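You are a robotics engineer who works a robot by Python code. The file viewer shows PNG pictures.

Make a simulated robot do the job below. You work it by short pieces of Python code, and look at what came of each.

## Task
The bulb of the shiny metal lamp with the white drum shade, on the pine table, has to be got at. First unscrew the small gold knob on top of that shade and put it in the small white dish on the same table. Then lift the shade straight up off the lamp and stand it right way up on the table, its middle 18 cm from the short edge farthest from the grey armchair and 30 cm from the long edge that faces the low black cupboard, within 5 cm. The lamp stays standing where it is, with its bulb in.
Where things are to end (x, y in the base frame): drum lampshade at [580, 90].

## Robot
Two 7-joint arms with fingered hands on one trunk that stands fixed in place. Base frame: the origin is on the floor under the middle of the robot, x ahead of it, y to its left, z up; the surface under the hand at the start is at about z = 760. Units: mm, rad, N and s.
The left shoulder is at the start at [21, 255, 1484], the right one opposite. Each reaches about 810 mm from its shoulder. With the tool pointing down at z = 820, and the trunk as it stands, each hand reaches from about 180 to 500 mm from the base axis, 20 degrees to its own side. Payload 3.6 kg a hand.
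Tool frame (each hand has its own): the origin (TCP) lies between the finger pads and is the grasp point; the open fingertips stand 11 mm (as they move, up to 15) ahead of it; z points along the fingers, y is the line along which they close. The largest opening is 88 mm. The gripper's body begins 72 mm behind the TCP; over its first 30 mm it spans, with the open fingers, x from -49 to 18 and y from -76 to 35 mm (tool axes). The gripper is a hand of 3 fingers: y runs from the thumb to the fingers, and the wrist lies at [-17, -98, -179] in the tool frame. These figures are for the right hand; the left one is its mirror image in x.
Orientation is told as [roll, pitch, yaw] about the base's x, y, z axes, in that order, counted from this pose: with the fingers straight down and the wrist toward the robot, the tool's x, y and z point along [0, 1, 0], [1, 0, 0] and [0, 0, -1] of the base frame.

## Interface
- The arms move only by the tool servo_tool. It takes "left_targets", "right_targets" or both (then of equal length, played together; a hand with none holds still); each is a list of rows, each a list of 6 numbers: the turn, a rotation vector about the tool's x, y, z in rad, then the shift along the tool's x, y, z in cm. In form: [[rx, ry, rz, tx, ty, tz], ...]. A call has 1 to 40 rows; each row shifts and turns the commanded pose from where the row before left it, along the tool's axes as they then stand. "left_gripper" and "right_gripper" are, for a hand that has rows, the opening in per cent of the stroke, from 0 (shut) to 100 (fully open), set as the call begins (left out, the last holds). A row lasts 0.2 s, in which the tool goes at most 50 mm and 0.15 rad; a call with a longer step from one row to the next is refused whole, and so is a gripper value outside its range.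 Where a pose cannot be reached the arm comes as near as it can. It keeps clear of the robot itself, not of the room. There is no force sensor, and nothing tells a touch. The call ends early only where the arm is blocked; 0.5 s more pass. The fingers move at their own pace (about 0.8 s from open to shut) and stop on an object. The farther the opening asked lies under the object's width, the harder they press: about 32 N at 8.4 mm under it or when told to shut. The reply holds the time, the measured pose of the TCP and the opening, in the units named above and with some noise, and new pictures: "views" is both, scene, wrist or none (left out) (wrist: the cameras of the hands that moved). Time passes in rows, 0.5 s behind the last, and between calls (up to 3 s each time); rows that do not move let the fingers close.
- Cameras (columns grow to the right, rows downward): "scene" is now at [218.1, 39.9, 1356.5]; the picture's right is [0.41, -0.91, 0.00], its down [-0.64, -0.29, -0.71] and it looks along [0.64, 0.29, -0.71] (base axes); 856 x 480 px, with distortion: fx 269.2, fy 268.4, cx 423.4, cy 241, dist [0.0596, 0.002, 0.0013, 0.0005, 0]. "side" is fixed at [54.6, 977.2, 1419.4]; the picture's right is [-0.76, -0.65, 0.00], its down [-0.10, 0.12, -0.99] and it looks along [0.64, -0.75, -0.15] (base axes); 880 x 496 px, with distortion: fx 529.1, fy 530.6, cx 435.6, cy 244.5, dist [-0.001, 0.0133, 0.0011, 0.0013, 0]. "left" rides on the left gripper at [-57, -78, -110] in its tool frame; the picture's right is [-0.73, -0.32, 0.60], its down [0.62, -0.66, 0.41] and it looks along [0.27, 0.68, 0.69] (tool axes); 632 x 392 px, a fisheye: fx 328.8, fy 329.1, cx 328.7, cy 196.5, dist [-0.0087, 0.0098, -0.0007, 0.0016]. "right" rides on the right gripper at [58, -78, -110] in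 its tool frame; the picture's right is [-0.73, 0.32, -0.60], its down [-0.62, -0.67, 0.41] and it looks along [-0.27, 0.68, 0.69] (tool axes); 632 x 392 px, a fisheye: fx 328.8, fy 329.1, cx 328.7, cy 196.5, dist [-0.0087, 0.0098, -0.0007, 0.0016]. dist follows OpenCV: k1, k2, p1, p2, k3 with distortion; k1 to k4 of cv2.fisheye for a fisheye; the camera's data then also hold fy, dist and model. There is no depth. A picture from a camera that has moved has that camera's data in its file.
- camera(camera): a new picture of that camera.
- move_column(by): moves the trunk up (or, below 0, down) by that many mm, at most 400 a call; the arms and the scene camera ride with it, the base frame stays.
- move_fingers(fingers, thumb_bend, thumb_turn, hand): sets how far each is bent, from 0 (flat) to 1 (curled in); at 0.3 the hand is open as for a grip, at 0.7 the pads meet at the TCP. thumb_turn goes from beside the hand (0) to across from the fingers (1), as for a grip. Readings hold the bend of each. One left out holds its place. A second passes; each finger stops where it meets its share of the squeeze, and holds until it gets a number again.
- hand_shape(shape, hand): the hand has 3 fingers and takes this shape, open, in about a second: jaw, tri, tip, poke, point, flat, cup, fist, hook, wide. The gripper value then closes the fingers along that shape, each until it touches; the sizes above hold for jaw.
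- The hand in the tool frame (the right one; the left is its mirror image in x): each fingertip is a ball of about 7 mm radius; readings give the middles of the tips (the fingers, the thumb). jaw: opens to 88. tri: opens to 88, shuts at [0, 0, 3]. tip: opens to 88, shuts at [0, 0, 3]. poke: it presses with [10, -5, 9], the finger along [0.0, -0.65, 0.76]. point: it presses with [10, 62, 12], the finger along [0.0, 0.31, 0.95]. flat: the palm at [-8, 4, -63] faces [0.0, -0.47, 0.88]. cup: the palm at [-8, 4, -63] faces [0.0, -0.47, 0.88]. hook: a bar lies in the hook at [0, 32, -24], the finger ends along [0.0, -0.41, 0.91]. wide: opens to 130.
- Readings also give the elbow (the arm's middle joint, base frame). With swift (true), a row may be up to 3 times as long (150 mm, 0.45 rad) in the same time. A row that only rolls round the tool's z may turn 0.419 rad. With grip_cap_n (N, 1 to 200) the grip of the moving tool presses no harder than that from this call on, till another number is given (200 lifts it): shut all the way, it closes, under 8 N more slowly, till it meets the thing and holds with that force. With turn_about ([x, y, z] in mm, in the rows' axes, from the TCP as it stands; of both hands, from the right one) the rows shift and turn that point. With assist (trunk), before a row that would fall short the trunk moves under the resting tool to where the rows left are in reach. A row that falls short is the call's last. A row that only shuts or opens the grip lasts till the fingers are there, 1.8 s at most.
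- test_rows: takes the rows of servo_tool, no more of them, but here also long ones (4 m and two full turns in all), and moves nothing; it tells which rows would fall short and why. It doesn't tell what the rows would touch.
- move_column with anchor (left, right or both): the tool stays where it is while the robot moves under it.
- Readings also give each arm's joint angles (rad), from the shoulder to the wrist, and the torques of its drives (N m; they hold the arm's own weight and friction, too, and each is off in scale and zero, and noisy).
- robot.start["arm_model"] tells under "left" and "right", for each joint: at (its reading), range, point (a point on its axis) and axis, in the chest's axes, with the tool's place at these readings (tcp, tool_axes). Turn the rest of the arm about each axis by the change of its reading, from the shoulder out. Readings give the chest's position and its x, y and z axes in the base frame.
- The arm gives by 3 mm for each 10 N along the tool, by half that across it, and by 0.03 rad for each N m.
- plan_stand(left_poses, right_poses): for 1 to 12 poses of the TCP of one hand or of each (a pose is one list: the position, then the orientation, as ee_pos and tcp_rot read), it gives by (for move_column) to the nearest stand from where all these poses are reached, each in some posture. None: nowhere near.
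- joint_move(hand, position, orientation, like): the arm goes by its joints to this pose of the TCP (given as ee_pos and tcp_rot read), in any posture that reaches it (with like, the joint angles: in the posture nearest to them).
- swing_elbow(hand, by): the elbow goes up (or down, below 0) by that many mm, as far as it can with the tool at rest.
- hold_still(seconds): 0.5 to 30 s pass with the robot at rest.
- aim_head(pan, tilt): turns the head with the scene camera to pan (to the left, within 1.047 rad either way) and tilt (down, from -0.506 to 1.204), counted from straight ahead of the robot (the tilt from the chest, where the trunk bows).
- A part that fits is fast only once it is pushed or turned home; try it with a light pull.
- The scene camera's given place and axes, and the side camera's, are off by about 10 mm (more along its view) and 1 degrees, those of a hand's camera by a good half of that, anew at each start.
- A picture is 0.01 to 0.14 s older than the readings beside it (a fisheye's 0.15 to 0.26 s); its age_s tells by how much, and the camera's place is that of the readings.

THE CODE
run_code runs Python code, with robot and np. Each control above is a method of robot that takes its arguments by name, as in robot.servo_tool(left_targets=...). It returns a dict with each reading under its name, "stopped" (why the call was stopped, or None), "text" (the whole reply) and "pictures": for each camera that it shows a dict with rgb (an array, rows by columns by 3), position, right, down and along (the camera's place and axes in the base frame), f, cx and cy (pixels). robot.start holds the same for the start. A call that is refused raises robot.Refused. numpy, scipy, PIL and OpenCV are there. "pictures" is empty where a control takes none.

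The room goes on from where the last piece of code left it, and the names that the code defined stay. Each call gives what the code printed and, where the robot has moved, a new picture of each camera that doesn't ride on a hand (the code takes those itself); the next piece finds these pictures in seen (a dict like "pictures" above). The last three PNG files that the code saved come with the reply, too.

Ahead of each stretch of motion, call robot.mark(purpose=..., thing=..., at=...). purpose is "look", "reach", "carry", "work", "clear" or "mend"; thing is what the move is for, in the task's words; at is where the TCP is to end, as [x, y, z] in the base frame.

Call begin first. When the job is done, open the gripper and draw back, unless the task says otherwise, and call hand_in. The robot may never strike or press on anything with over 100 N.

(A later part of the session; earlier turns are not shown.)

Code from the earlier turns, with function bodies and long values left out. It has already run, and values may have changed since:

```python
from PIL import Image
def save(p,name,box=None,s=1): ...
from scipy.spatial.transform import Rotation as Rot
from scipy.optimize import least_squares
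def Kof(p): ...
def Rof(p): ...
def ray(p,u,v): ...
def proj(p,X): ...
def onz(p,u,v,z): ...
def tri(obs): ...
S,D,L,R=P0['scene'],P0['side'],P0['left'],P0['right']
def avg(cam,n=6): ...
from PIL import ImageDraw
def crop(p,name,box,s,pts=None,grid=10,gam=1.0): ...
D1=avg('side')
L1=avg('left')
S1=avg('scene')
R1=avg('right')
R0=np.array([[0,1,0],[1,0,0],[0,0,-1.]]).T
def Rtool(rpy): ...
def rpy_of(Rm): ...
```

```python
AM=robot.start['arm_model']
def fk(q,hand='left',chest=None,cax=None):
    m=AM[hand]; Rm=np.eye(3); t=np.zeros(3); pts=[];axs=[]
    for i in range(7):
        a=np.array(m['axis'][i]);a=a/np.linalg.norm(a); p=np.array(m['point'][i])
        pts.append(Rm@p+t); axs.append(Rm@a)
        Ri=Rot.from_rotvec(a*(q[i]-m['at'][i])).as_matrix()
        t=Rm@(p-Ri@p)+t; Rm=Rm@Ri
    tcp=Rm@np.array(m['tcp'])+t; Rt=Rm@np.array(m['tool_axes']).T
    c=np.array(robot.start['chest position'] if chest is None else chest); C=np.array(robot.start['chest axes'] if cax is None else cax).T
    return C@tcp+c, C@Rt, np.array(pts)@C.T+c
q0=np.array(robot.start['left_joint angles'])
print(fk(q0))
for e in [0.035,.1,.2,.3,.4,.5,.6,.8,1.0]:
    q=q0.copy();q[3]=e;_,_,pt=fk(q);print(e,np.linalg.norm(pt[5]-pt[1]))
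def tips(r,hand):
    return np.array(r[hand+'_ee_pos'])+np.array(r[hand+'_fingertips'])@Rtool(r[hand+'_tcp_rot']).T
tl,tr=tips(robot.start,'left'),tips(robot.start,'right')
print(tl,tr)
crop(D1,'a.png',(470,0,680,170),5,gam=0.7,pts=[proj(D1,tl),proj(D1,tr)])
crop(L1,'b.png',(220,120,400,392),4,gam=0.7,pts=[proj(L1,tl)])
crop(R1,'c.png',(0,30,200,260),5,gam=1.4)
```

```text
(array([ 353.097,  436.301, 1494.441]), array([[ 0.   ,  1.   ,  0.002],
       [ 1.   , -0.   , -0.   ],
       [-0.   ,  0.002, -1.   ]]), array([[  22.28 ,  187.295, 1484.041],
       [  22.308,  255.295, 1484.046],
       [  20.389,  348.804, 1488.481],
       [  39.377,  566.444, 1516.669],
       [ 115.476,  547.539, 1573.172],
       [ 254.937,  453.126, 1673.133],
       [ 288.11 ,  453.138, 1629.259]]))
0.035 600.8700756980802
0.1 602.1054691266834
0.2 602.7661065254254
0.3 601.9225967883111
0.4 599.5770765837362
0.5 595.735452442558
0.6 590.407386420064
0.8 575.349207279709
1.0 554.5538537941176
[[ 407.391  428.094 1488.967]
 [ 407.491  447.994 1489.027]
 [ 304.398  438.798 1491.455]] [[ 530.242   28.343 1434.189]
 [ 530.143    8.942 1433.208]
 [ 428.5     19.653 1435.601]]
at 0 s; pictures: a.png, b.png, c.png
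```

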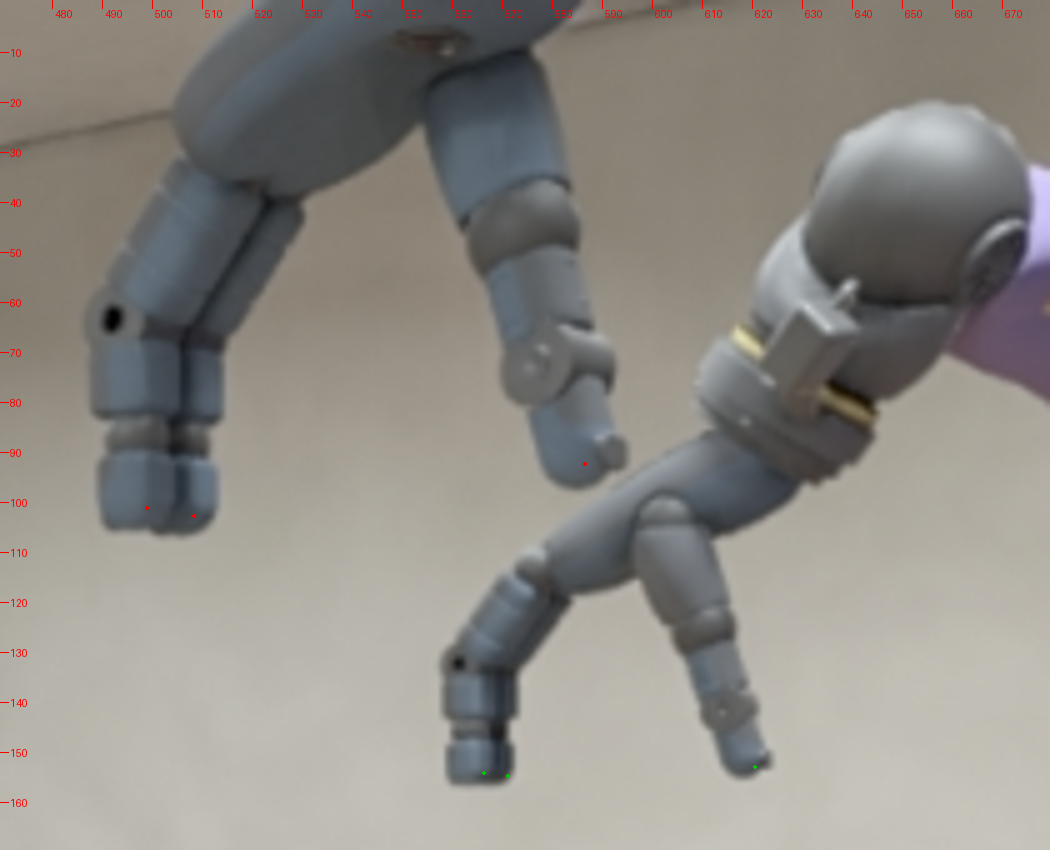

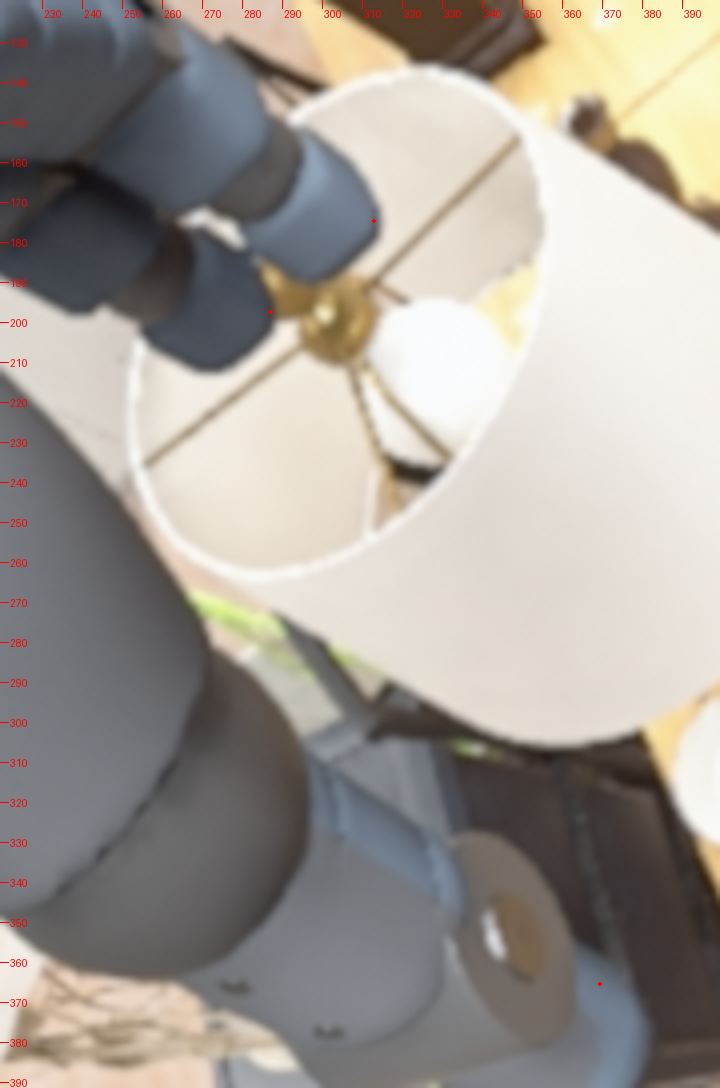

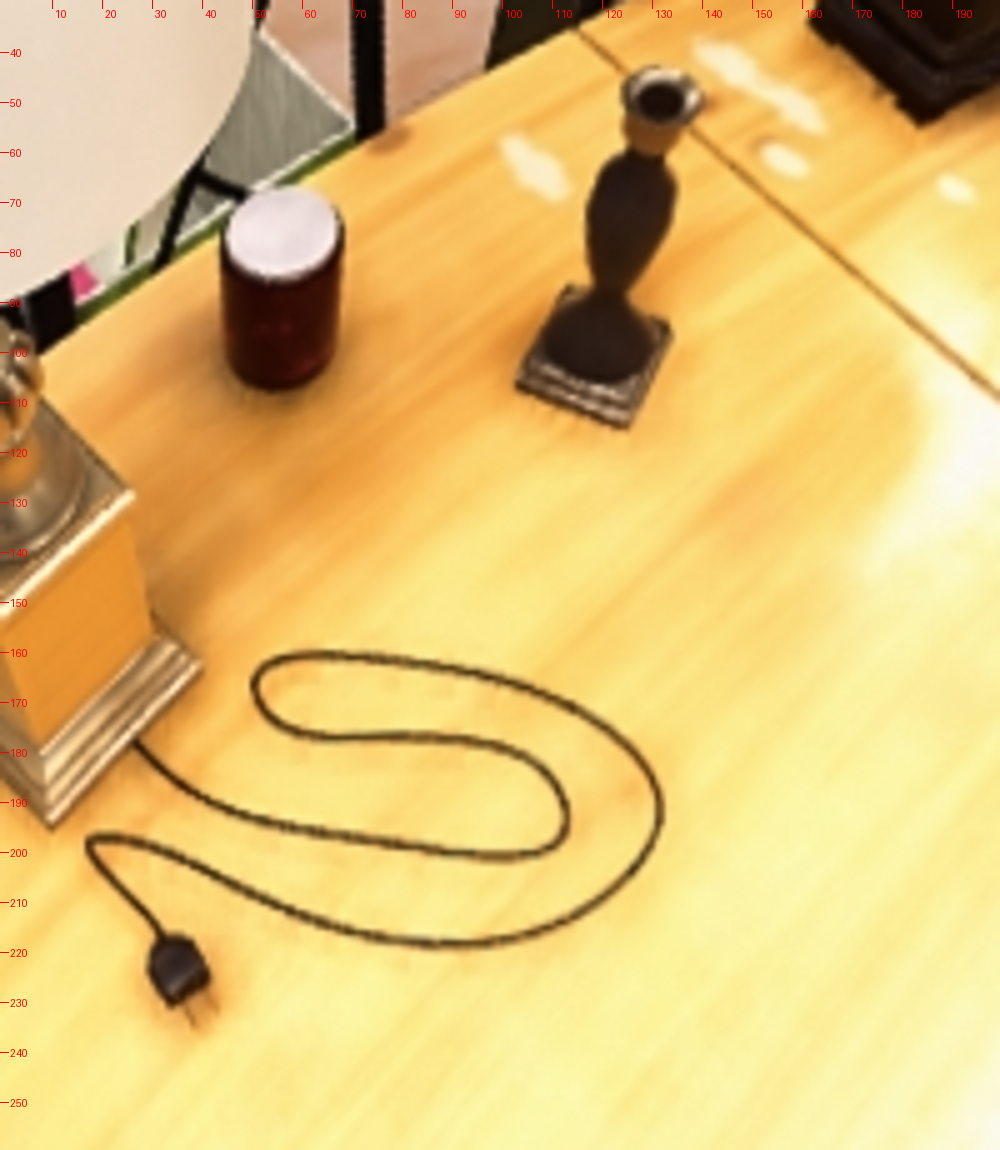

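```python
def corr(p,c):
    # c: 3 shifts (camera axes, mm), 3 turns (camera axes, rad)
    q=dict(p); Rc=Rof(p); q['position']=p['position']+Rc.T@c[:3]
    Rn=(Rc.T@Rot.from_rotvec(c[3:]).as_matrix()).T
    q['right'],q['down'],q['along']=Rn; return q
pts={ # name: obs, z known
 'c1':([('S',225.5,283.3),('L',415.8,374)],760),
 'c2':([('S',607,474),('D',657,455)],760),
 'plug':([('S',359,287.7),('L',497.8,262),('R',35,223)],None),
 'seamR':([('S',601,217.5),('L',508,37),('R',313,204)],760),
 'seamL':([('S',373.5,161),('R',114.5,35)],760),
 'knot':([('S',555.5,246),('L',526,79),('R',257.5,227)],760),
 'k2':([('S',266,291.3),('L',449.3,344.7)],760),
 'k3':([('S',284.6,295.5),('L',465.6,331.2)],760),
 'b2':([('S',328.8,274.5),('L',466,285.5),('R',10,195)],760),
 'b1':([('S',295.5,262.5),('L',431.5,310.5)],None),
 'b3':([('S',351,248),('L',443.5,253.5),('R',40,162.5)],None),
 't2':([('S',312.8,231.5),('L',441.5,272)],None),
 't3':([('S',334,212),('R',26.3,128.3),('L',426.5,250)],None),
 'cand':([('S',395.7,143.3),('D',257.5,404.5),('R',132,49)],None),
 'jar':([('S',342.3,185.3),('R',56.2,75.8)],None),
 'hub':([('D',347.8,250),('L',303.5,199.3)],None),
 'sp1':([('D',304.5,239),('L',349,154.5)],None),
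 'sp2':([('D',396.5,237),('L',332.3,233.8)],None),
 'cord':([('S',336.8,275.7),('L',470.8,278.5),('R',17.3,198)],762),
}
known=[('D',tl[0],506,101),('D',tl[1],496,100),('D',tl[2],584,91),('D',tr[0],563.5,152.5),('D',tr[1],568,153),('D',tr[2],618.5,150.5),('L',tl[0],301,175),('L',tl[1],273.5,198),('R',tr[0],342,186),('R',tr[1],370,210)]
cams={'S':S1,'D':D1,'L':L1,'R':R1}; cn=list(cams); names=list(pts)
sig={'S':(6,.012),'D':(6,.012),'L':(4,.007),'R':(4,.007)}
X0=np.array([tri([(cams[c],u,v) for c,u,v in pts[n][0]])[0] for n in names])
def res(x):
    cc={c:corr(cams[c],x[6*i:6*i+6]) for i,c in enumerate(cn)}; X=x[25:].reshape(-1,3); zt=x[24]; r=[zt/4]
    for i,c in enumerate(cn): r+=list(x[6*i:6*i+3]/sig[c][0])+list(x[6*i+3:6*i+6]/sig[c][1])
    for j,n in enumerate(names):
        for c,u,v in pts[n][0]: r+=list((proj(cc[c],X[j])[0]-[u,v])/0.6)
        if pts[n][1]: r.append((X[j,2]-pts[n][1]-zt)/1.)
    for c,Xk,u,v in known: r+=list((proj(cc[c],Xk)[0]-[u,v])/(1. if c=='D' else 3.))
    return np.array(r)
sol=least_squares(res,np.r_[np.zeros(25),X0.ravel()],loss='soft_l1',x_scale='jac')
CC={c:sol.x[6*i:6*i+6] for i,c in enumerate(cn)}
print(CC,sol.x[24],np.sqrt(np.mean(sol.fun**2)),np.abs(sol.fun).max())
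for n,X in zip(names,sol.x[25:].reshape(-1,3)): print(n,X)
Sc,Dc,Lc,Rc_=[corr(cams[c],CC[c]) for c in cn]
```

```text
{'S': array([-3.041, -7.313, -4.717, -0.008, -0.004, -0.002]), 'D': array([ 0.217, -0.741,  5.548, -0.001,  0.004,  0.009]), 'L': array([ 2.502, -1.716, -0.417, -0.009, -0.001,  0.01 ]), 'R': array([-0.219, -4.252,  8.834,  0.001,  0.012,  0.   ])} -3.668771918084497 8.325028922866164 98.06304698773118
c1 [396.782 709.893 756.157]
c2 [ 396.845 -206.958  756.294]
plug [523.919 374.063 764.217]
seamR [1113.647 -203.284  756.229]
seamL [1119.315  702.554  756.39 ]
knot [911.767 -83.617 756.313]
k2 [419.699 592.955 756.252]
k3 [427.972 538.856 756.343]
b2 [528.025 477.098 756.561]
b1 [524.38  589.358 762.074]
b3 [639.286 480.781 759.933]
t2 [542.394 488.924 909.474]
t3 [622.179 488.511 910.315]
cand [930.054 467.278 967.721]
jar [795.211 602.414 856.042]
hub [ 584.571  526.016 1307.51 ]
sp1 [ 682.844  520.348 1310.861]
sp2 [ 503.942  514.85  1328.344]
cord [535.273 455.736 758.277]
at 0 s; pictures: none, as the robot has not moved
```

```python
del pts['sp2']; pts['sp1']=([('D',396.5,237),('L',349,154.5)],None); names=list(pts)
X0=np.array([tri([(cams[c],u,v) for c,u,v in pts[n][0]])[0] for n in names])
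sol=least_squares(res,np.r_[np.zeros(25),X0.ravel()],loss='soft_l1',x_scale='jac')
CC={c:sol.x[6*i:6*i+6] for i,c in enumerate(cn)}
print(CC,sol.x[24],np.sqrt(np.mean(sol.fun**2)),np.abs(sol.fun).max())
for n,X in zip(names,sol.x[25:].reshape(-1,3)): print(n,X)
Sc,Dc,Lc,Rc_=[corr(cams[c],CC[c]) for c in cn]
def circ(c,r,n=360):
    a=np.linspace(0,2*np.pi,n,endpoint=False); return np.array(c)+r*np.stack([np.cos(a),np.sin(a),0*a],1)
def cdist(p,c,r,uv):
    P=proj(p,circ(c,r,1440)); return np.array([np.min(np.hypot(*(P-w).T)) for w in np.array(uv)])
topL=[(293,149),(310,140),(326,137),(340,141.5),(349,151),(355.5,175),(352,198),(340,225),(327,243),(312,253.5),(285,263),(268,258.5),(255,240),(252.3,220)]
topD=[(275,248.5),(285,242),(305,237.5),(330,235.2),(365,234),(395,235),(412,238.2),(417,242)]
botD=[(265,388),(280,398.5),(305,404.5),(340,406.5),(375,403),(405,394),(425,384.5),(435,375)]
botS=[(222,149),(245,151.3),(272,149.5),(300,145),(322,135),(205,143)]
botL=[(428.7,226),(425,251),(407,283),(382,300.5),(360,305),(423,202)]
def f(x):
    return np.r_[cdist(Lc,x[:3],x[3],topL),cdist(Dc,x[:3],x[3],topD),cdist(Dc,[x[0],x[1],x[4]],x[5],botD),cdist(Sc,[x[0],x[1],x[4]],x[5],botS),cdist(Lc,[x[0],x[1],x[4]],x[5],botL)]
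s=least_squares(f,[585,527,1315,97,1120,118],diff_step=1e-3); print(s.x,s.fun.round(1))
dS=[(265.5,249),(270,256),(280,258.5),(293,256),(270,239.5),(283,233)]
dL=[(388.5,313),(394,327.5),(406,331.3),(419,325),(425,310),(421,298),(406,291.3),(394,298)]
s2=least_squares(lambda x:np.r_[cdist(Sc,x[:3],x[3],dS),cdist(Lc,x[:3],x[3],dL)],[560,645,780,50],diff_step=1e-3);print('dish',s2.x,s2.fun.round(1))
for n,uv in dict(a=(349,154.5),b=(332.3,233.8),c=(256,236)).items():
    w=onz(Lc,*uv,s.x[2]-3); print(n,w,np.degrees(np.arctan2(w[1]-s.x[1],w[0]-s.x[0])))
```

```text
{'S': array([-3.293, -4.722, -3.725, -0.007, -0.003, -0.003]), 'D': array([-0.422, -1.055,  4.36 , -0.001,  0.004,  0.008]), 'L': array([ 7.014, -0.956,  1.532, -0.009, -0.001,  0.008]), 'R': array([ 0.009, -4.162,  9.376, -0.   ,  0.012, -0.002])} -3.131774784545269 0.885117882252239 7.489144185335259
c1 [395.409 705.05  756.715]
c2 [ 396.078 -206.746  756.696]
plug [522.222 371.508 765.175]
seamR [1111.353 -203.419  756.758]
seamL [1115.049  699.194  756.942]
knot [909.882 -84.205 756.828]
k2 [418.309 588.91  756.821]
k3 [426.562 535.162 756.906]
b2 [526.248 474.077 757.144]
b1 [522.229 585.206 763.199]
b3 [636.887 477.651 761.191]
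t2 [540.065 485.621 909.761]
t3 [620.863 486.953 909.017]
cand [930.272 467.29  966.176]
jar [793.192 600.309 855.353]
hub [ 584.446  526.021 1306.572]
sp1 [ 582.308  437.399 1314.16 ]
cord [533.549 452.898 758.854]
[ 584.326  526.529 1316.13    91.604 1146.419  117.365] [0.1 0.3 1.  0.8 0.2 0.4 0.9 0.8 0.3 0.9 0.1 0.8 0.7 1.  0.2 1.4 0.7 0.8 0.6 0.1 0.2 0.6 0.9 0.2 0.6 0.6 0.5 1.4 0.8 0.7 1.3 0.9 0.4 1.4 0.2 1.9 0.1 0.1 1.
 1.  0.6 0.5]
dish [555.067 641.866 782.705  54.88 ] [0.1 0.2 0.2 0.7 0.7 0.1 0.5 0.2 0.2 0.2 0.3 0.3 0.2 0.1]
a [ 584.    437.86 1313.13] -90.21060617278363
b [ 501.173  504.698 1313.13 ] -165.2896364443627
c [ 586.478  618.072 1313.13 ] 88.65365233555148
at 0 s; pictures: none, as the robot has not moved
```

```python
crop(L1,'a.png',(0,260,320,392),4,grid=20,gam=1.3)
crop(S1,'b.png',(0,0,300,300),4,grid=20,gam=2)
crop(D1,'c.png',(0,300,200,496),4,grid=20,gam=1.5)
for z in [550,600,650,700,750]:
    w=onz(Sc,213,205,z); print(z,w)
for z in [1100,1150,1200,1250,1300]:
    print(z,onz(Lc,100,327,z))
```

```text
550 [ 747.073 1372.471  550.   ]
600 [ 714.476 1290.667  600.   ]
650 [ 681.878 1208.862  650.   ]
700 [ 649.281 1127.057  700.   ]
750 [ 616.684 1045.253  750.   ]
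1100 [1143.301 2125.577 1100.   ]
1150 [1056.005 1949.508 1150.   ]
1200 [ 968.708 1773.439 1200.   ]
1250 [ 881.412 1597.37  1250.   ]
1300 [ 794.115 1421.301 1300.   ]
at 0 s; pictures: a.png, b.png, c.png
```

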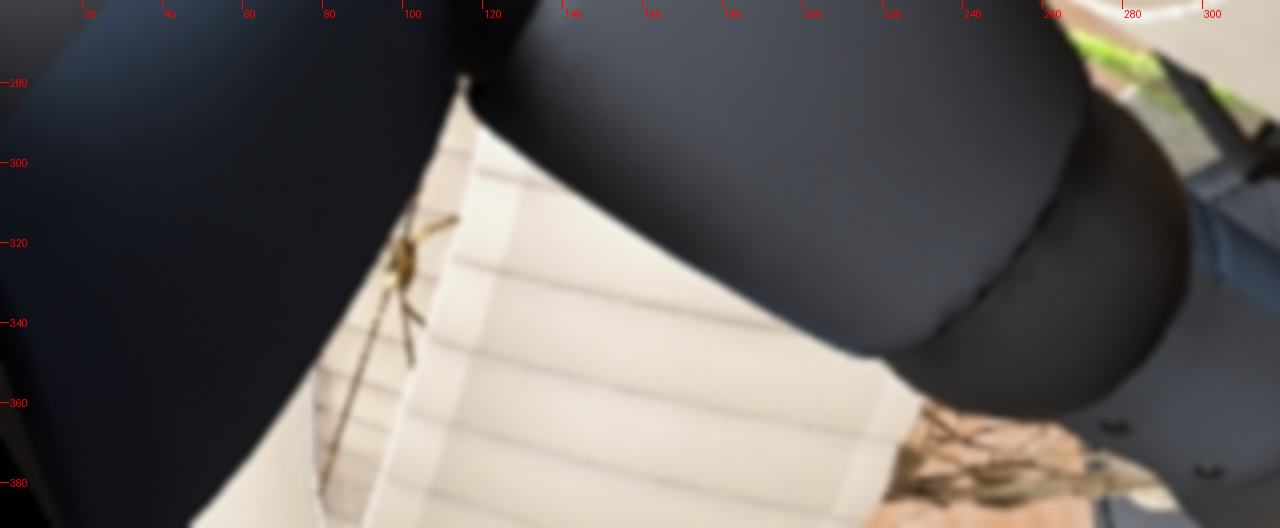

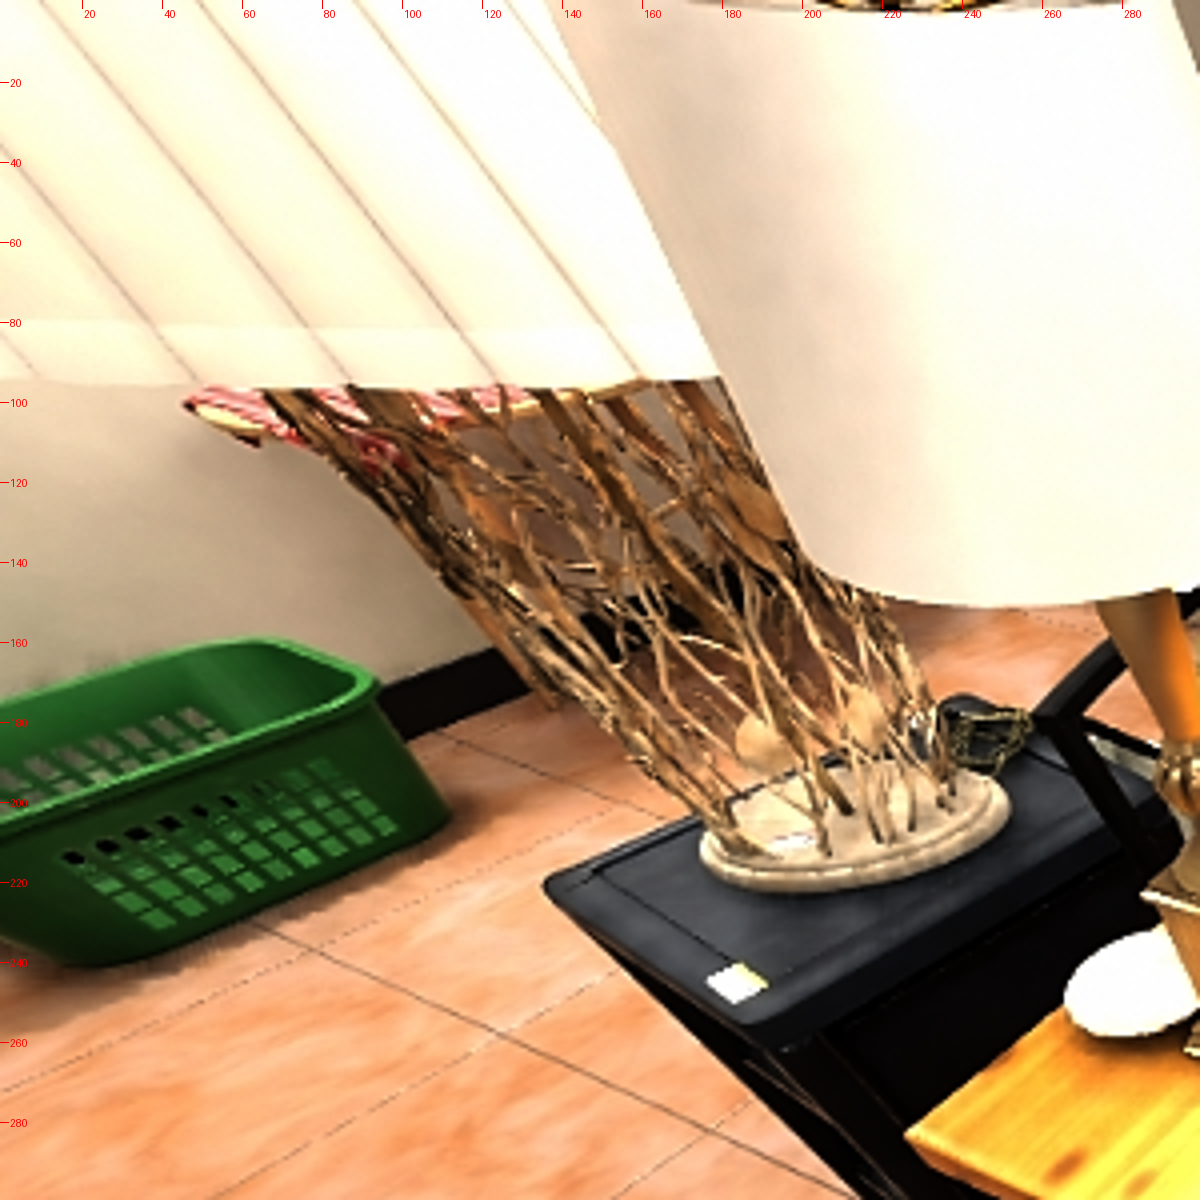

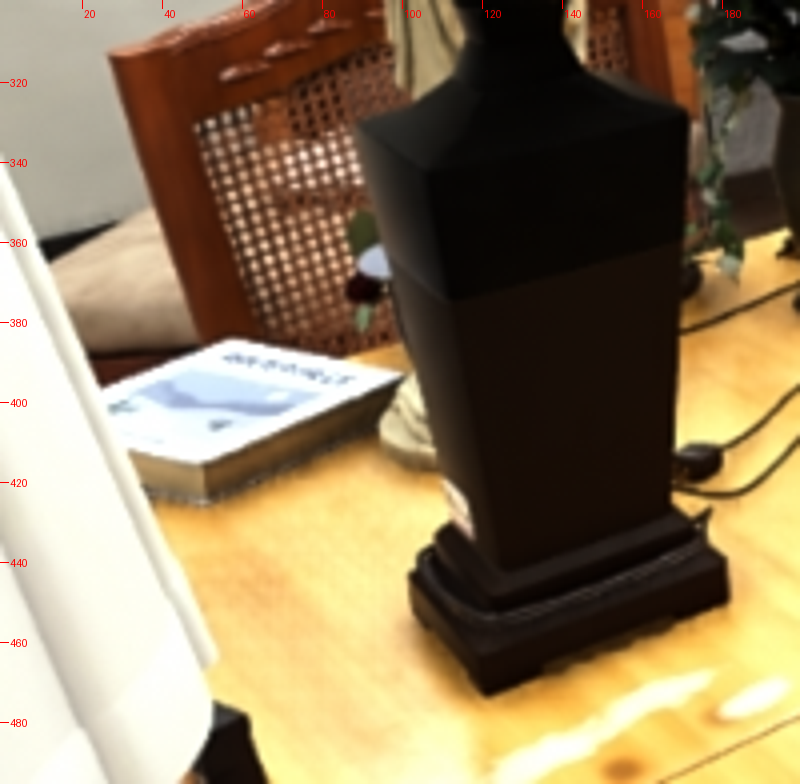

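```python
def rows_from(p0,R0_,poses):
    rows=[];p=np.array(p0,float);Rm=R0_
    for pn,Rn in poses:
        rv=Rot.from_matrix(Rm.T@Rn).as_rotvec(); t=Rm.T@(np.array(pn)-p)/10
        rows.append([*map(float,rv),*map(float,t)]); p=np.array(pn,float);Rm=Rn
    return rows
def Ry(deg): return Rtool([0,0,np.radians(deg)])
st=robot.start
pc=np.array(st['left_ee_pos']);Rcur=Rtool(st['left_tcp_rot'])
K=np.array([584.4,526.2,1333.])
for sgn in [1,-1]:
    poses=[(K+[0,0,60],Ry(35)),(K,Ry(35))]+[(K,Ry(35+sgn*a)) for a in range(30,90,4)]
    r=robot.test_rows(left_targets=rows_from(pc,Rcur,poses)); print(sgn,[35+sgn*a for a in range(30,90,4)],r)
for z in [1100,1140,1180]:
    print(z,[onz(Sc,u,v,z).round() for u,v in [(0,93),(50,95),(100,96),(160,94)]],onz(Dc,53,465,z))
```

```text
1 [65, 69, 73, 77, 81, 85, 89, 93, 97, 101, 105, 109, 113, 117, 121] {'stopped': None, 'text': 'left hand would fall short: row 10, 11, 12, 13, 14, 15, 16, 17 (row 10: joint 1, 2 at its end (1 is at the shoulder); short by 2.0 mm and 0.052 rad; no clear posture reaches the last pose from here; it does with the tool turned by [0.262, -0.454, 0.0] rad about the base axes; with assist the robot looks for a place from which the rows are in reach)\nleft fingertips at the last pose, as now bent (base frame): [[564.0, 574.0, 1332.0], [547.0, 563.0, 1332.0], [608.0, 481.0, 1334.0]]', 'left hand would fall short': 'row 10, 11, 12, 13, 14, 15, 16, 17 (row 10: joint 1, 2 at its end (1 is at the shoulder); short by 2.0 mm and 0.052 rad; no clear posture reaches the last pose from here; it does with the tool turned by [0.262, -0.454, 0.0] rad about the base axes; with assist the robot looks for a place from which the rows are in reach)', 'left fingertips at the last pose, as now bent (base frame)': [[564.0, 574.0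, 1332.0], [547.0, 563.0, 1332.0], [608.0, 481.0, 1334.0]], 'pictures': {}}
-1 [5, 1, -3, -7, -11, -15, -19, -23, -27, -31, -35, -39, -43, -47, -51] {'stopped': None, 'text': 'left hand would fall short: row 13, 14, 15, 16, 17 (row 13: joint 1, 5 at its end (1 is at the shoulder); short by 2.0 mm and 0.105 rad; no clear posture reaches the last pose from here; it does with the tool turned by [0.332, -0.401, 0.0] rad about the base axes; with assist the robot looks for a place from which the rows are in reach)\nleft fingertips at the last pose, as now bent (base frame): [[606.0, 479.0, 1332.0], [622.0, 491.0, 1332.0], [550.0, 564.0, 1334.0]]', 'left hand would fall short': 'row 13, 14, 15, 16, 17 (row 13: joint 1, 5 at its end (1 is at the shoulder); short by 2.0 mm and 0.105 rad; no clear posture reaches the last pose from here; it does with the tool turned by [0.332, -0.401, 0.0] rad about the base axes; with assist the robot looks for a place from which the rows are in reach)', 'left fingertips at the last pose, as now bent (base frame)': [[606.0, 479.0, 1332.0], [622.0, 491.0, 1332.0], [550.0, 564.0, 1334.0]], 'pictures': {}}
1100 [array([ 481., 1241., 1100.]), array([ 525., 1162., 1100.]), array([ 576., 1082., 1100.]), array([ 654.,  996., 1100.])] [ 717.211  835.014 1100.   ]
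1140 [array([ 441., 1059., 1140.]), array([ 478.,  991., 1140.]), array([ 521.,  923., 1140.]), array([ 588.,  851., 1140.])] [ 634.728  852.408 1140.   ]
1180 [array([ 401.,  876., 1180.]), array([ 432.,  821., 1180.]), array([ 466.,  765., 1180.]), array([ 521.,  706., 1180.])] [ 552.244  869.802 1180.   ]
at 0 s; pictures: scene, side
```

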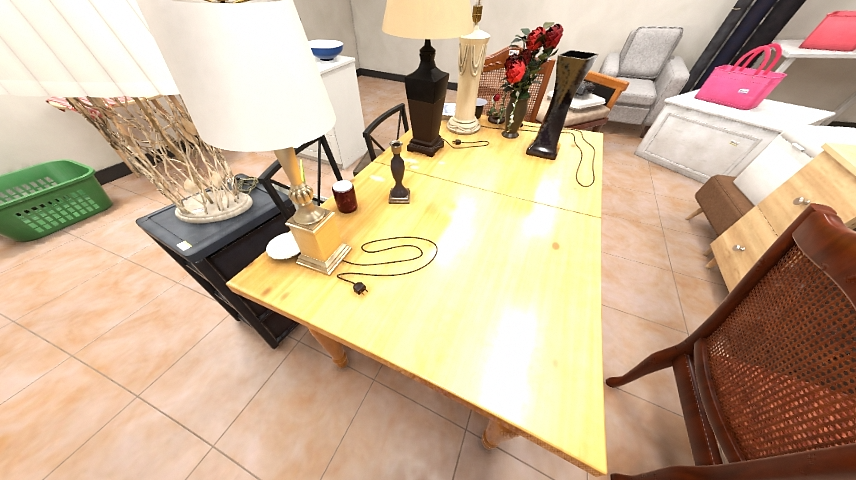

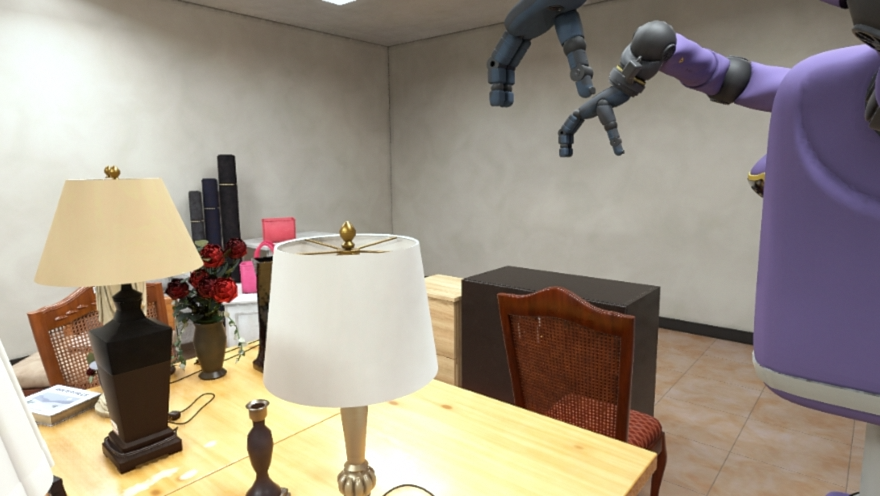

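```python
from scipy.spatial.transform import Slerp
from scipy.interpolate import CubicSpline, PchipInterpolator
CMD=[np.array(st['left_ee_pos'],float),Rtool([0,0,0])]
LOG=[]
def show(r):
    print('t',r.get('time_s'),'stopped',r['stopped'],'pos',r['left_ee_pos'],'rot',np.degrees(r['left_tcp_rot']).round(1),'w',r['left_gripper_width'],'tips',r['left_fingertips'])
    print('  q',r['left_joint angles'],'tau',r['left_joint torques'],'elbow',r['left_elbow'],'chest',r.get('chest position'))
def path(way,vmax=40,wmax=0.13,start=None,ramp=2):
    """smooth path through the waypoints [(p,R),..] from the commanded pose"""
    way=[tuple(start or CMD)]+[(np.array(p,float),Rm) for p,Rm in way]
    s=[0]
    for (a,A),(b,B) in zip(way,way[1:]):
        s.append(s[-1]+max(np.linalg.norm(b-a)/vmax,Rot.from_matrix(A.T@B).magnitude()/wmax,1e-3))
    s=np.array(s); P=np.array([w[0] for w in way])
    fp=PchipInterpolator(s,P,axis=0) if len(way)>2 else (lambda t:P[0]+(P[1]-P[0])*t/s[1])
    sl=Slerp(s,Rot.from_matrix([w[1] for w in way]))
    n=int(np.ceil(s[-1]))+ramp
    w=np.array([min(1,(i+1)/(ramp+1),(n-i)/(ramp+1)) for i in range(n)])
    ts=np.clip(np.cumsum(w)/w.sum()*s[-1],0,s[-1])
    return [(np.array(fp(t)),sl(t).as_matrix()) for t in ts]
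def play(poses,grip=None,**kw):
    rows=rows_from(CMD[0],CMD[1],poses)
    a=dict(left_targets=rows,**kw)
    if grip is not None: a['left_gripper']=grip
    r=robot.servo_tool(**a); CMD[0],CMD[1]=np.array(poses[-1][0]),poses[-1][1]; LOG.append(r); show(r); return r
def test(poses):
    r=robot.test_rows(left_targets=rows_from(CMD[0],CMD[1],poses)); print(r['text'])
pre=K+[0,0,42]
ps=path([(pre,Ry(-20))],vmax=42); test(ps)
robot.mark(purpose='look',thing='small gold knob',at=list(map(float,CMD[0])))
r=robot.aim_head(pan=0.68,tilt=0.45)
robot.mark(purpose='reach',thing='small gold knob',at=list(map(float,K)))
r=play(ps,grip=55)
L2,S2,D2=avg('left'),avg('scene'),avg('side'); r2=r
t2=tips(r,'left')
Lk,Sk,Dk=corr(L2,CC['L']),corr(S2,CC['S']),corr(D2,CC['D'])
ax=np.array([[584.4,526.2,z] for z in (1306.5,1330,1345.5)])
crop(L2,'a.png',(200,100,520,392),3.5,grid=20,pts=[proj(Lk,ax),proj(Lk,t2),proj(Lk,circ([584.4,526.3,1316],91.6,60))])
crop(D2,'b.png',(290,150,410,270),8,pts=[proj(Dk,ax),proj(Dk,t2)],gam=.8)
u,v=proj(Sk,K)[0].astype(int)
crop(S2,'c.png',(u-50,v-60,u+50,v+30),10,pts=[proj(Sk,ax),proj(Sk,t2)])
```

```text
every row is in reach
left fingertips at the last pose, as now bent (base frame): [[626.0, 498.0, 1373.0], [633.0, 517.0, 1373.0], [534.0, 542.0, 1375.0]]
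t 3.7 stopped None pos [582.8, 526.8, 1374.3] rot [  0.   -0.1 -20.1] w 47.1 tips [[-9.7, 30.2, 4.3], [10.0, 31.3, 4.4], [0.4, -32.7, 3.1]]
  q [-1.087, 2.239, 0.791, 0.813, 2.454, -0.972, -0.712] tau [14.95, 5.52, 5.12, -3.08, 0.14, 0.52, 0.04] elbow [214.7, 485.1, 1564.1] chest [5.6, 2.6, 1483.4]
at 4 s; pictures: scene, side, a.png, b.png, c.png
```

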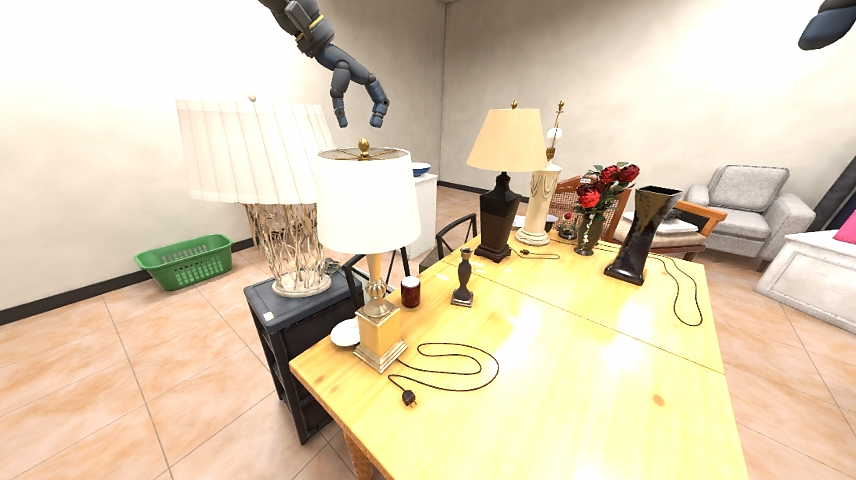

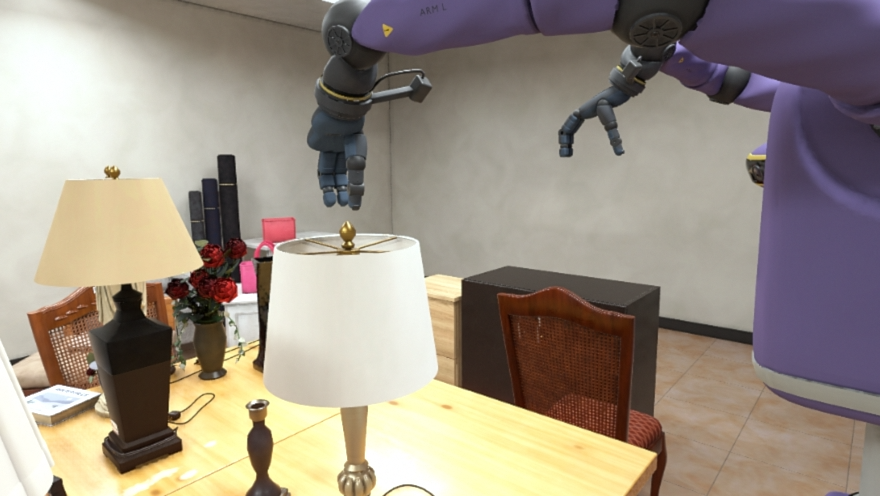

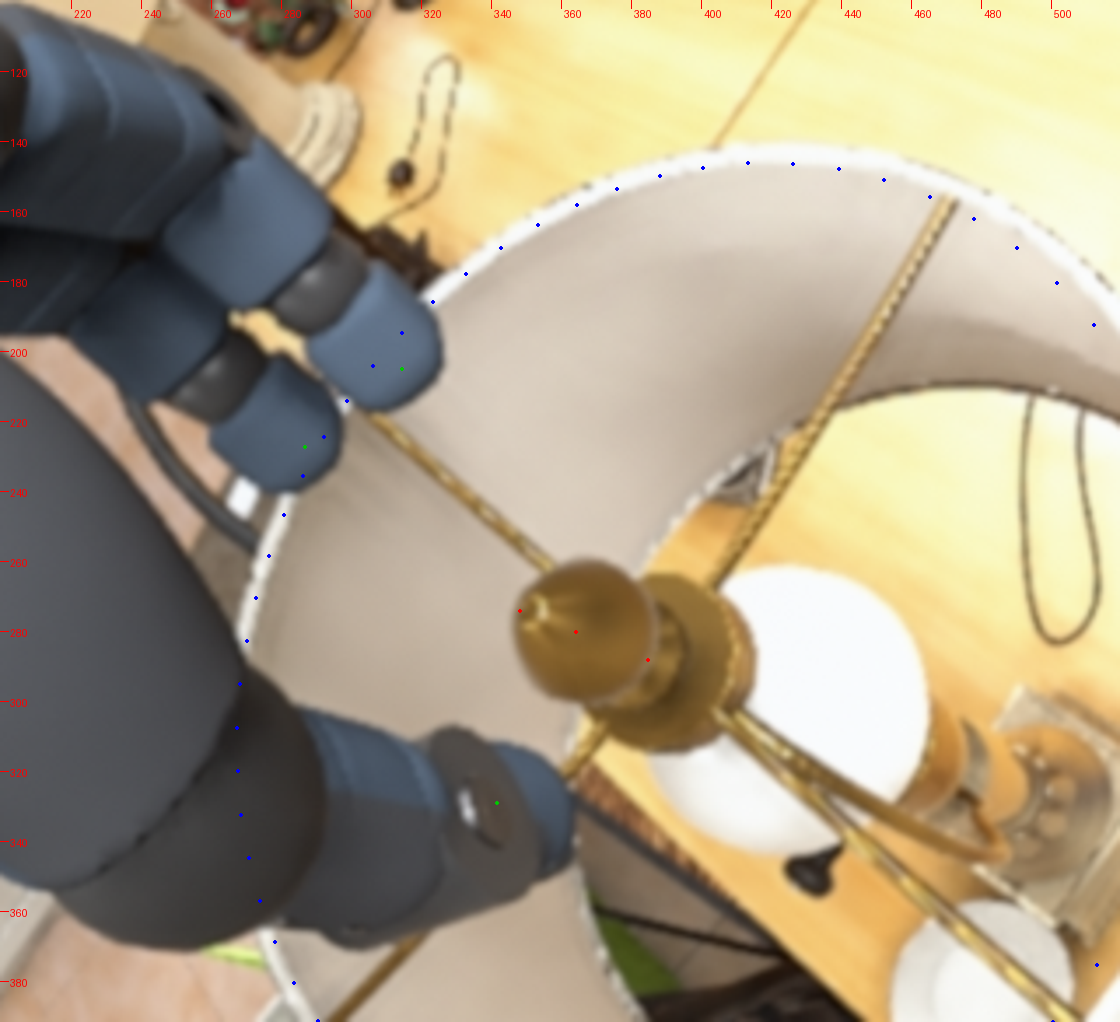

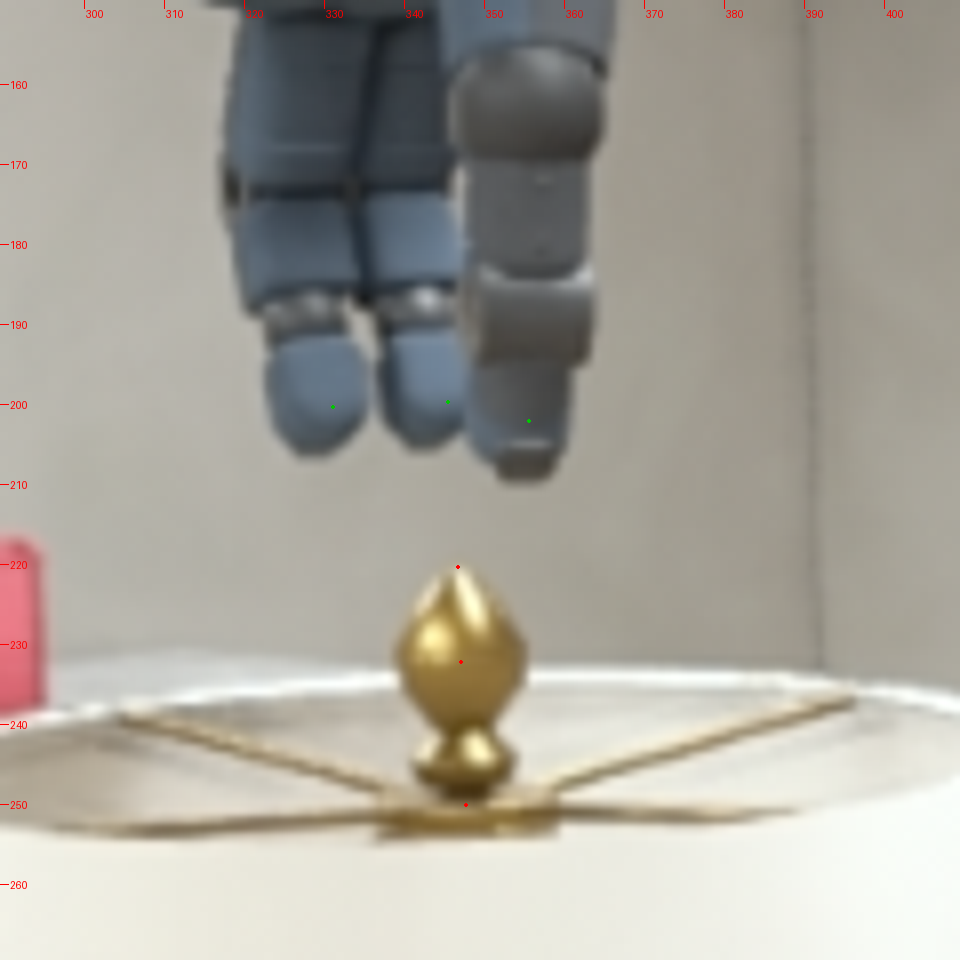

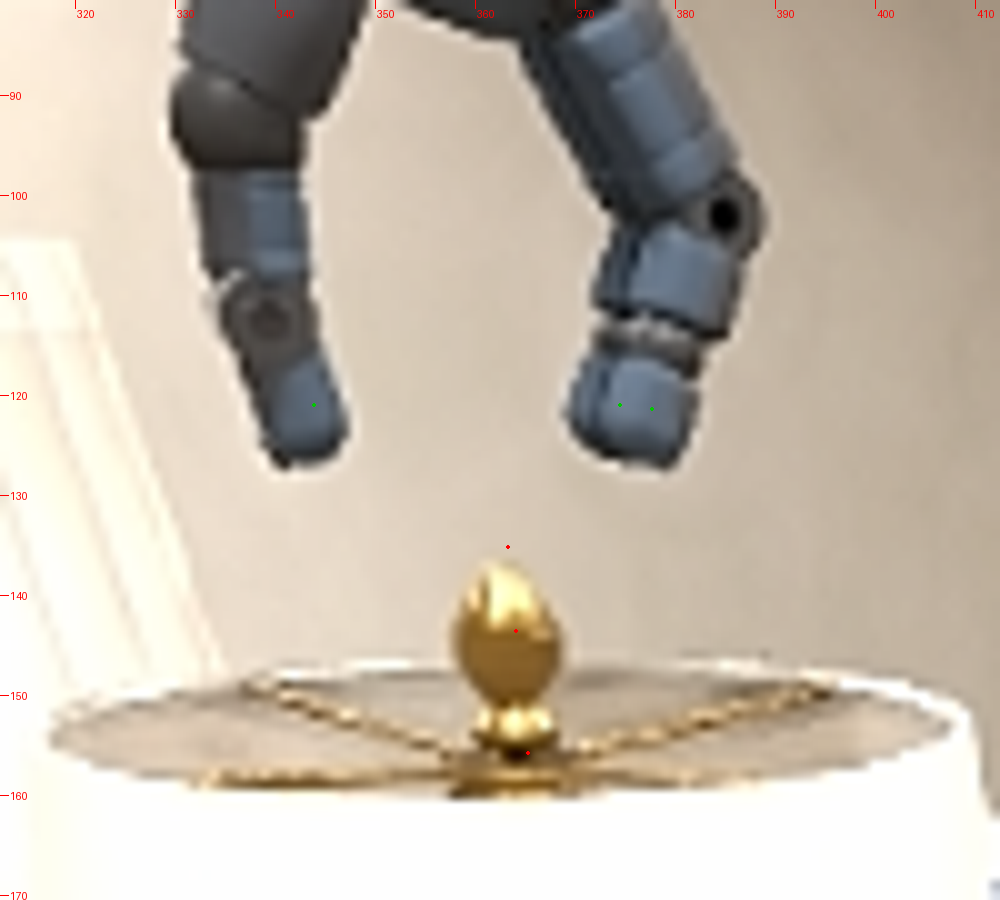

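```python
views={'S':(S1,'S'),'D':(D1,'D'),'L':(L1,'L'),'R':(R1,'R'),'S2':(S2,'S'),'L2':(L2,'L')}
pts['knob']=([('D',347.1,231.8),('S2',363.3,145),('L2',366.6,279.6)],None)
pts['hub']=([('D',347.8,250),('L',303,199),('L2',387.5,288.5),('S2',364.3,157)],None)
pts['sp1']=([('D',396.5,237),('L',349,154.5),('L2',471,157),('S2',396,149)],None)
pts['c1'][0].append(('S2',290.5,364.5)); pts['plug'][0].append(('S2',408.5,397)); pts['cand'][0].append(('S2',466.5,250.5));pts['knot'][0].append(('S2',658.5,400.3))
known+= [('D',t2[0],342.5,199.5),('D',t2[1],329,200),('D',t2[2],354.5,202),('S2',t2[2],343,122),('S2',(t2[0]+t2[1])/2,375.7,122),('L2',t2[0],311,203),('L2',t2[1],283.5,226)]
def BA():
    names=list(pts); vn=list(views)
    X0=np.array([tri([(corr(views[c][0],CC[views[c][1]]),u,v) for c,u,v in pts[n][0]])[0] for n in names])
    nv=len(vn)
    def cams_(x): return {v:corr(views[v][0],x[6*cn.index(views[v][1]):][:6]+x[25+6*j:31+6*j]) for j,v in enumerate(vn)}
    def res(x):
        cc=cams_(x); X=x[25+6*nv:].reshape(-1,3); zt=x[24]; r=[zt/4]
        for i,c in enumerate(cn): r+=list(x[6*i:6*i+3]/sig[c][0])+list(x[6*i+3:6*i+6]/sig[c][1])
        for j in range(nv): r+=list(x[25+6*j:28+6*j]/.6)+list(x[28+6*j:31+6*j]/.002)
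        for j,n in enumerate(names):
            for c,u,v in pts[n][0]: r+=list((proj(cc[c],X[j])[0]-[u,v])/0.6)
            if pts[n][1]: r.append((X[j,2]-pts[n][1]-zt)/1.)
        for c,Xk,u,v in known: r+=list((proj(cc[c],Xk)[0]-[u,v])/(.8 if c[0] in 'DS' else 3.))
        return np.array(r)
    sol=least_squares(res,np.r_[np.concatenate([CC[c] for c in cn]),0,np.zeros(6*nv),X0.ravel()],loss='soft_l1',x_scale='jac')
    for i,c in enumerate(cn): CC[c]=sol.x[6*i:6*i+6]
    print(CC,sol.x[24],np.sqrt(np.mean(sol.fun**2)),np.abs(sol.fun).max())
    XX=dict(zip(names,sol.x[25+6*nv:].reshape(-1,3))); cc=cams_(sol.x)
    for n in names: print(n,XX[n],[np.round(proj(cc[c],XX[n])[0]-[u,v],1).tolist() for c,u,v in pts[n][0]])
    for c,Xk,u,v in known: print(c,np.round(proj(cc[c],Xk)[0]-[u,v],1),end='; ')
    return XX,cc
XX,cc=BA()
print(robot.camera(camera='left').keys())
```

```text
{'S': array([-7.397, -7.396, -2.334, -0.009,  0.005, -0.001]), 'D': array([ 0.433, -3.047,  8.706, -0.003,  0.005,  0.006]), 'L': array([ 6.648,  0.235,  6.031, -0.005,  0.003,  0.007]), 'R': array([-0.457, -4.708, 10.45 , -0.003,  0.014, -0.002])} -1.4661557120548765 1.2890936931503298 13.888797343767674
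c1 [398.399 698.734 758.23 ] [[0.1, 0.0], [0.6, -0.4], [-1.8, -2.2]]
c2 [ 395.029 -206.712  758.509] [[-0.1, 0.1], [-0.2, -0.1]]
plug [523.109 368.492 767.814] [[-0.1, -0.3], [0.1, 0.2], [0.4, -0.0], [-0.1, 0.1]]
seamR [1109.87  -207.087  758.432] [[-0.3, -0.2], [-0.0, -0.4], [-0.0, 0.4]]
seamL [1113.353  691.15   758.572] [[-0.4, 0.1], [0.3, 0.1]]
knot [908.34  -86.04  758.482] [[-0.2, -0.3], [0.1, 0.7], [-0.2, -0.1], [0.7, -0.1]]
k2 [420.709 584.908 758.518] [[-0.1, 0.0], [-0.0, -0.1]]
k3 [428.655 531.643 758.605] [[-0.2, 0.5], [-0.3, -0.5]]
b2 [527.537 470.583 758.824] [[0.2, 0.9], [-0.1, 0.3], [0.3, -0.3]]
b1 [523.916 580.831 764.796] [[0.2, -0.2], [0.1, 0.3]]
b3 [637.705 473.776 762.642] [[0.3, -0.4], [0.1, 0.6], [0.1, 0.0]]
t2 [541.149 482.645 910.957] [[0.2, -0.2], [0.1, 0.3]]
t3 [622.056 484.017 909.399] [[-0.1, 0.2], [-0.4, 0.8], [-2.5, -4.5]]
cand [930.447 463.287 965.449] [[0.2, 0.3], [-0.0, -0.1], [-0.1, -0.2], [-0.1, -0.1]]
jar [794.629 596.409 854.701] [[0.2, 0.0], [-0.2, -0.1]]
hub [ 582.77   524.615 1307.024] [[-0.0, 0.0], [-0.1, 0.9], [0.0, -0.2], [0.2, -0.2]]
sp1 [ 581.123  435.526 1315.556] [[-0.0, -1.1], [0.2, -0.8], [-0.1, 0.2], [-0.5, 8.3]]
cord [534.759 449.531 760.544] [[0.0, -0.1], [0.1, 0.1], [0.1, -0.0]]
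knob [ 583.146  524.487 1330.504] [[0.0, 0.2], [0.2, -0.5], [0.0, 0.0]]
D [-0.9  0.2]; D [-0.4 -0.3]; D [ 0.5 -0.7]; D [0.3 0.1]; D [0.4 0.2]; D [-0.2  0.6]; L [-2.3 -2.4]; L [-0.6 -1.8]; R [ 1.6 -1.2]; R [-1.3 -1.1]; D [1.4 0.2]; D [0.4 0.3]; D [-0.5  0.3]; S2 [ 0.2 -0. ]; S2 [-0.3  0.2]; L2 [1.6 0.5]; L2 [0.6 0.4]; dict_keys(['stopped', 'text', 'taken', 'pictures'])
at 4 s; pictures: none, as the robot has not moved
```

```python
def true_cmd():
    rng=np.random.default_rng(0); obs=[]
    tests=[[0,0,0,0,0,0],[0,0,3.1,.03,.02,.05],[0,0,1.57,0.06,0.07,.02],[0,0,-1.57,-.03,-.04,.08],[0,0,0,0,0,40.03],[0,0,0,0,-40.07,0],[0,0,0,40.05,0,0],[0,3.1,0,0,0,0.04]]
    for row in tests:
        r=robot.test_rows(left_targets=[row]); obs.append(np.array(r['left fingertips at the last pose, as now bent (base frame)']))
    def f(x):
        Rm=CMD[1]@Rot.from_rotvec(x[3:6]).as_matrix(); T=x[6:].reshape(3,3); o=[]
        for row,ob in zip(tests,obs):
            o.append((x[:3]+Rm@np.array(row[3:])*10+T@(Rm@Rot.from_rotvec(row[:3]).as_matrix()).T-ob).ravel())
        return np.concatenate(o)
    s=least_squares(f,np.r_[CMD[0],0,0,0,np.ravel(LOG[-1]['left_fingertips'])])
    Rm=CMD[1]@Rot.from_rotvec(s.x[3:6]).as_matrix()
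    print('cmd',s.x[:3],np.degrees(rpy_of(Rm)),'tips',s.x[6:],'rms',np.sqrt(np.mean(s.fun**2)))
    return s.x[:3],Rm
pc,Rcur=true_cmd()
```

```text
cmd [ 581.585  524.622 1376.114] [ -0.031  -0.008 -19.952] tips [-10.062  30.981   3.934   9.871  31.242   3.95    0.068 -32.907   3.001] rms 0.2609322202863309
at 4 s; pictures: scene, side
```

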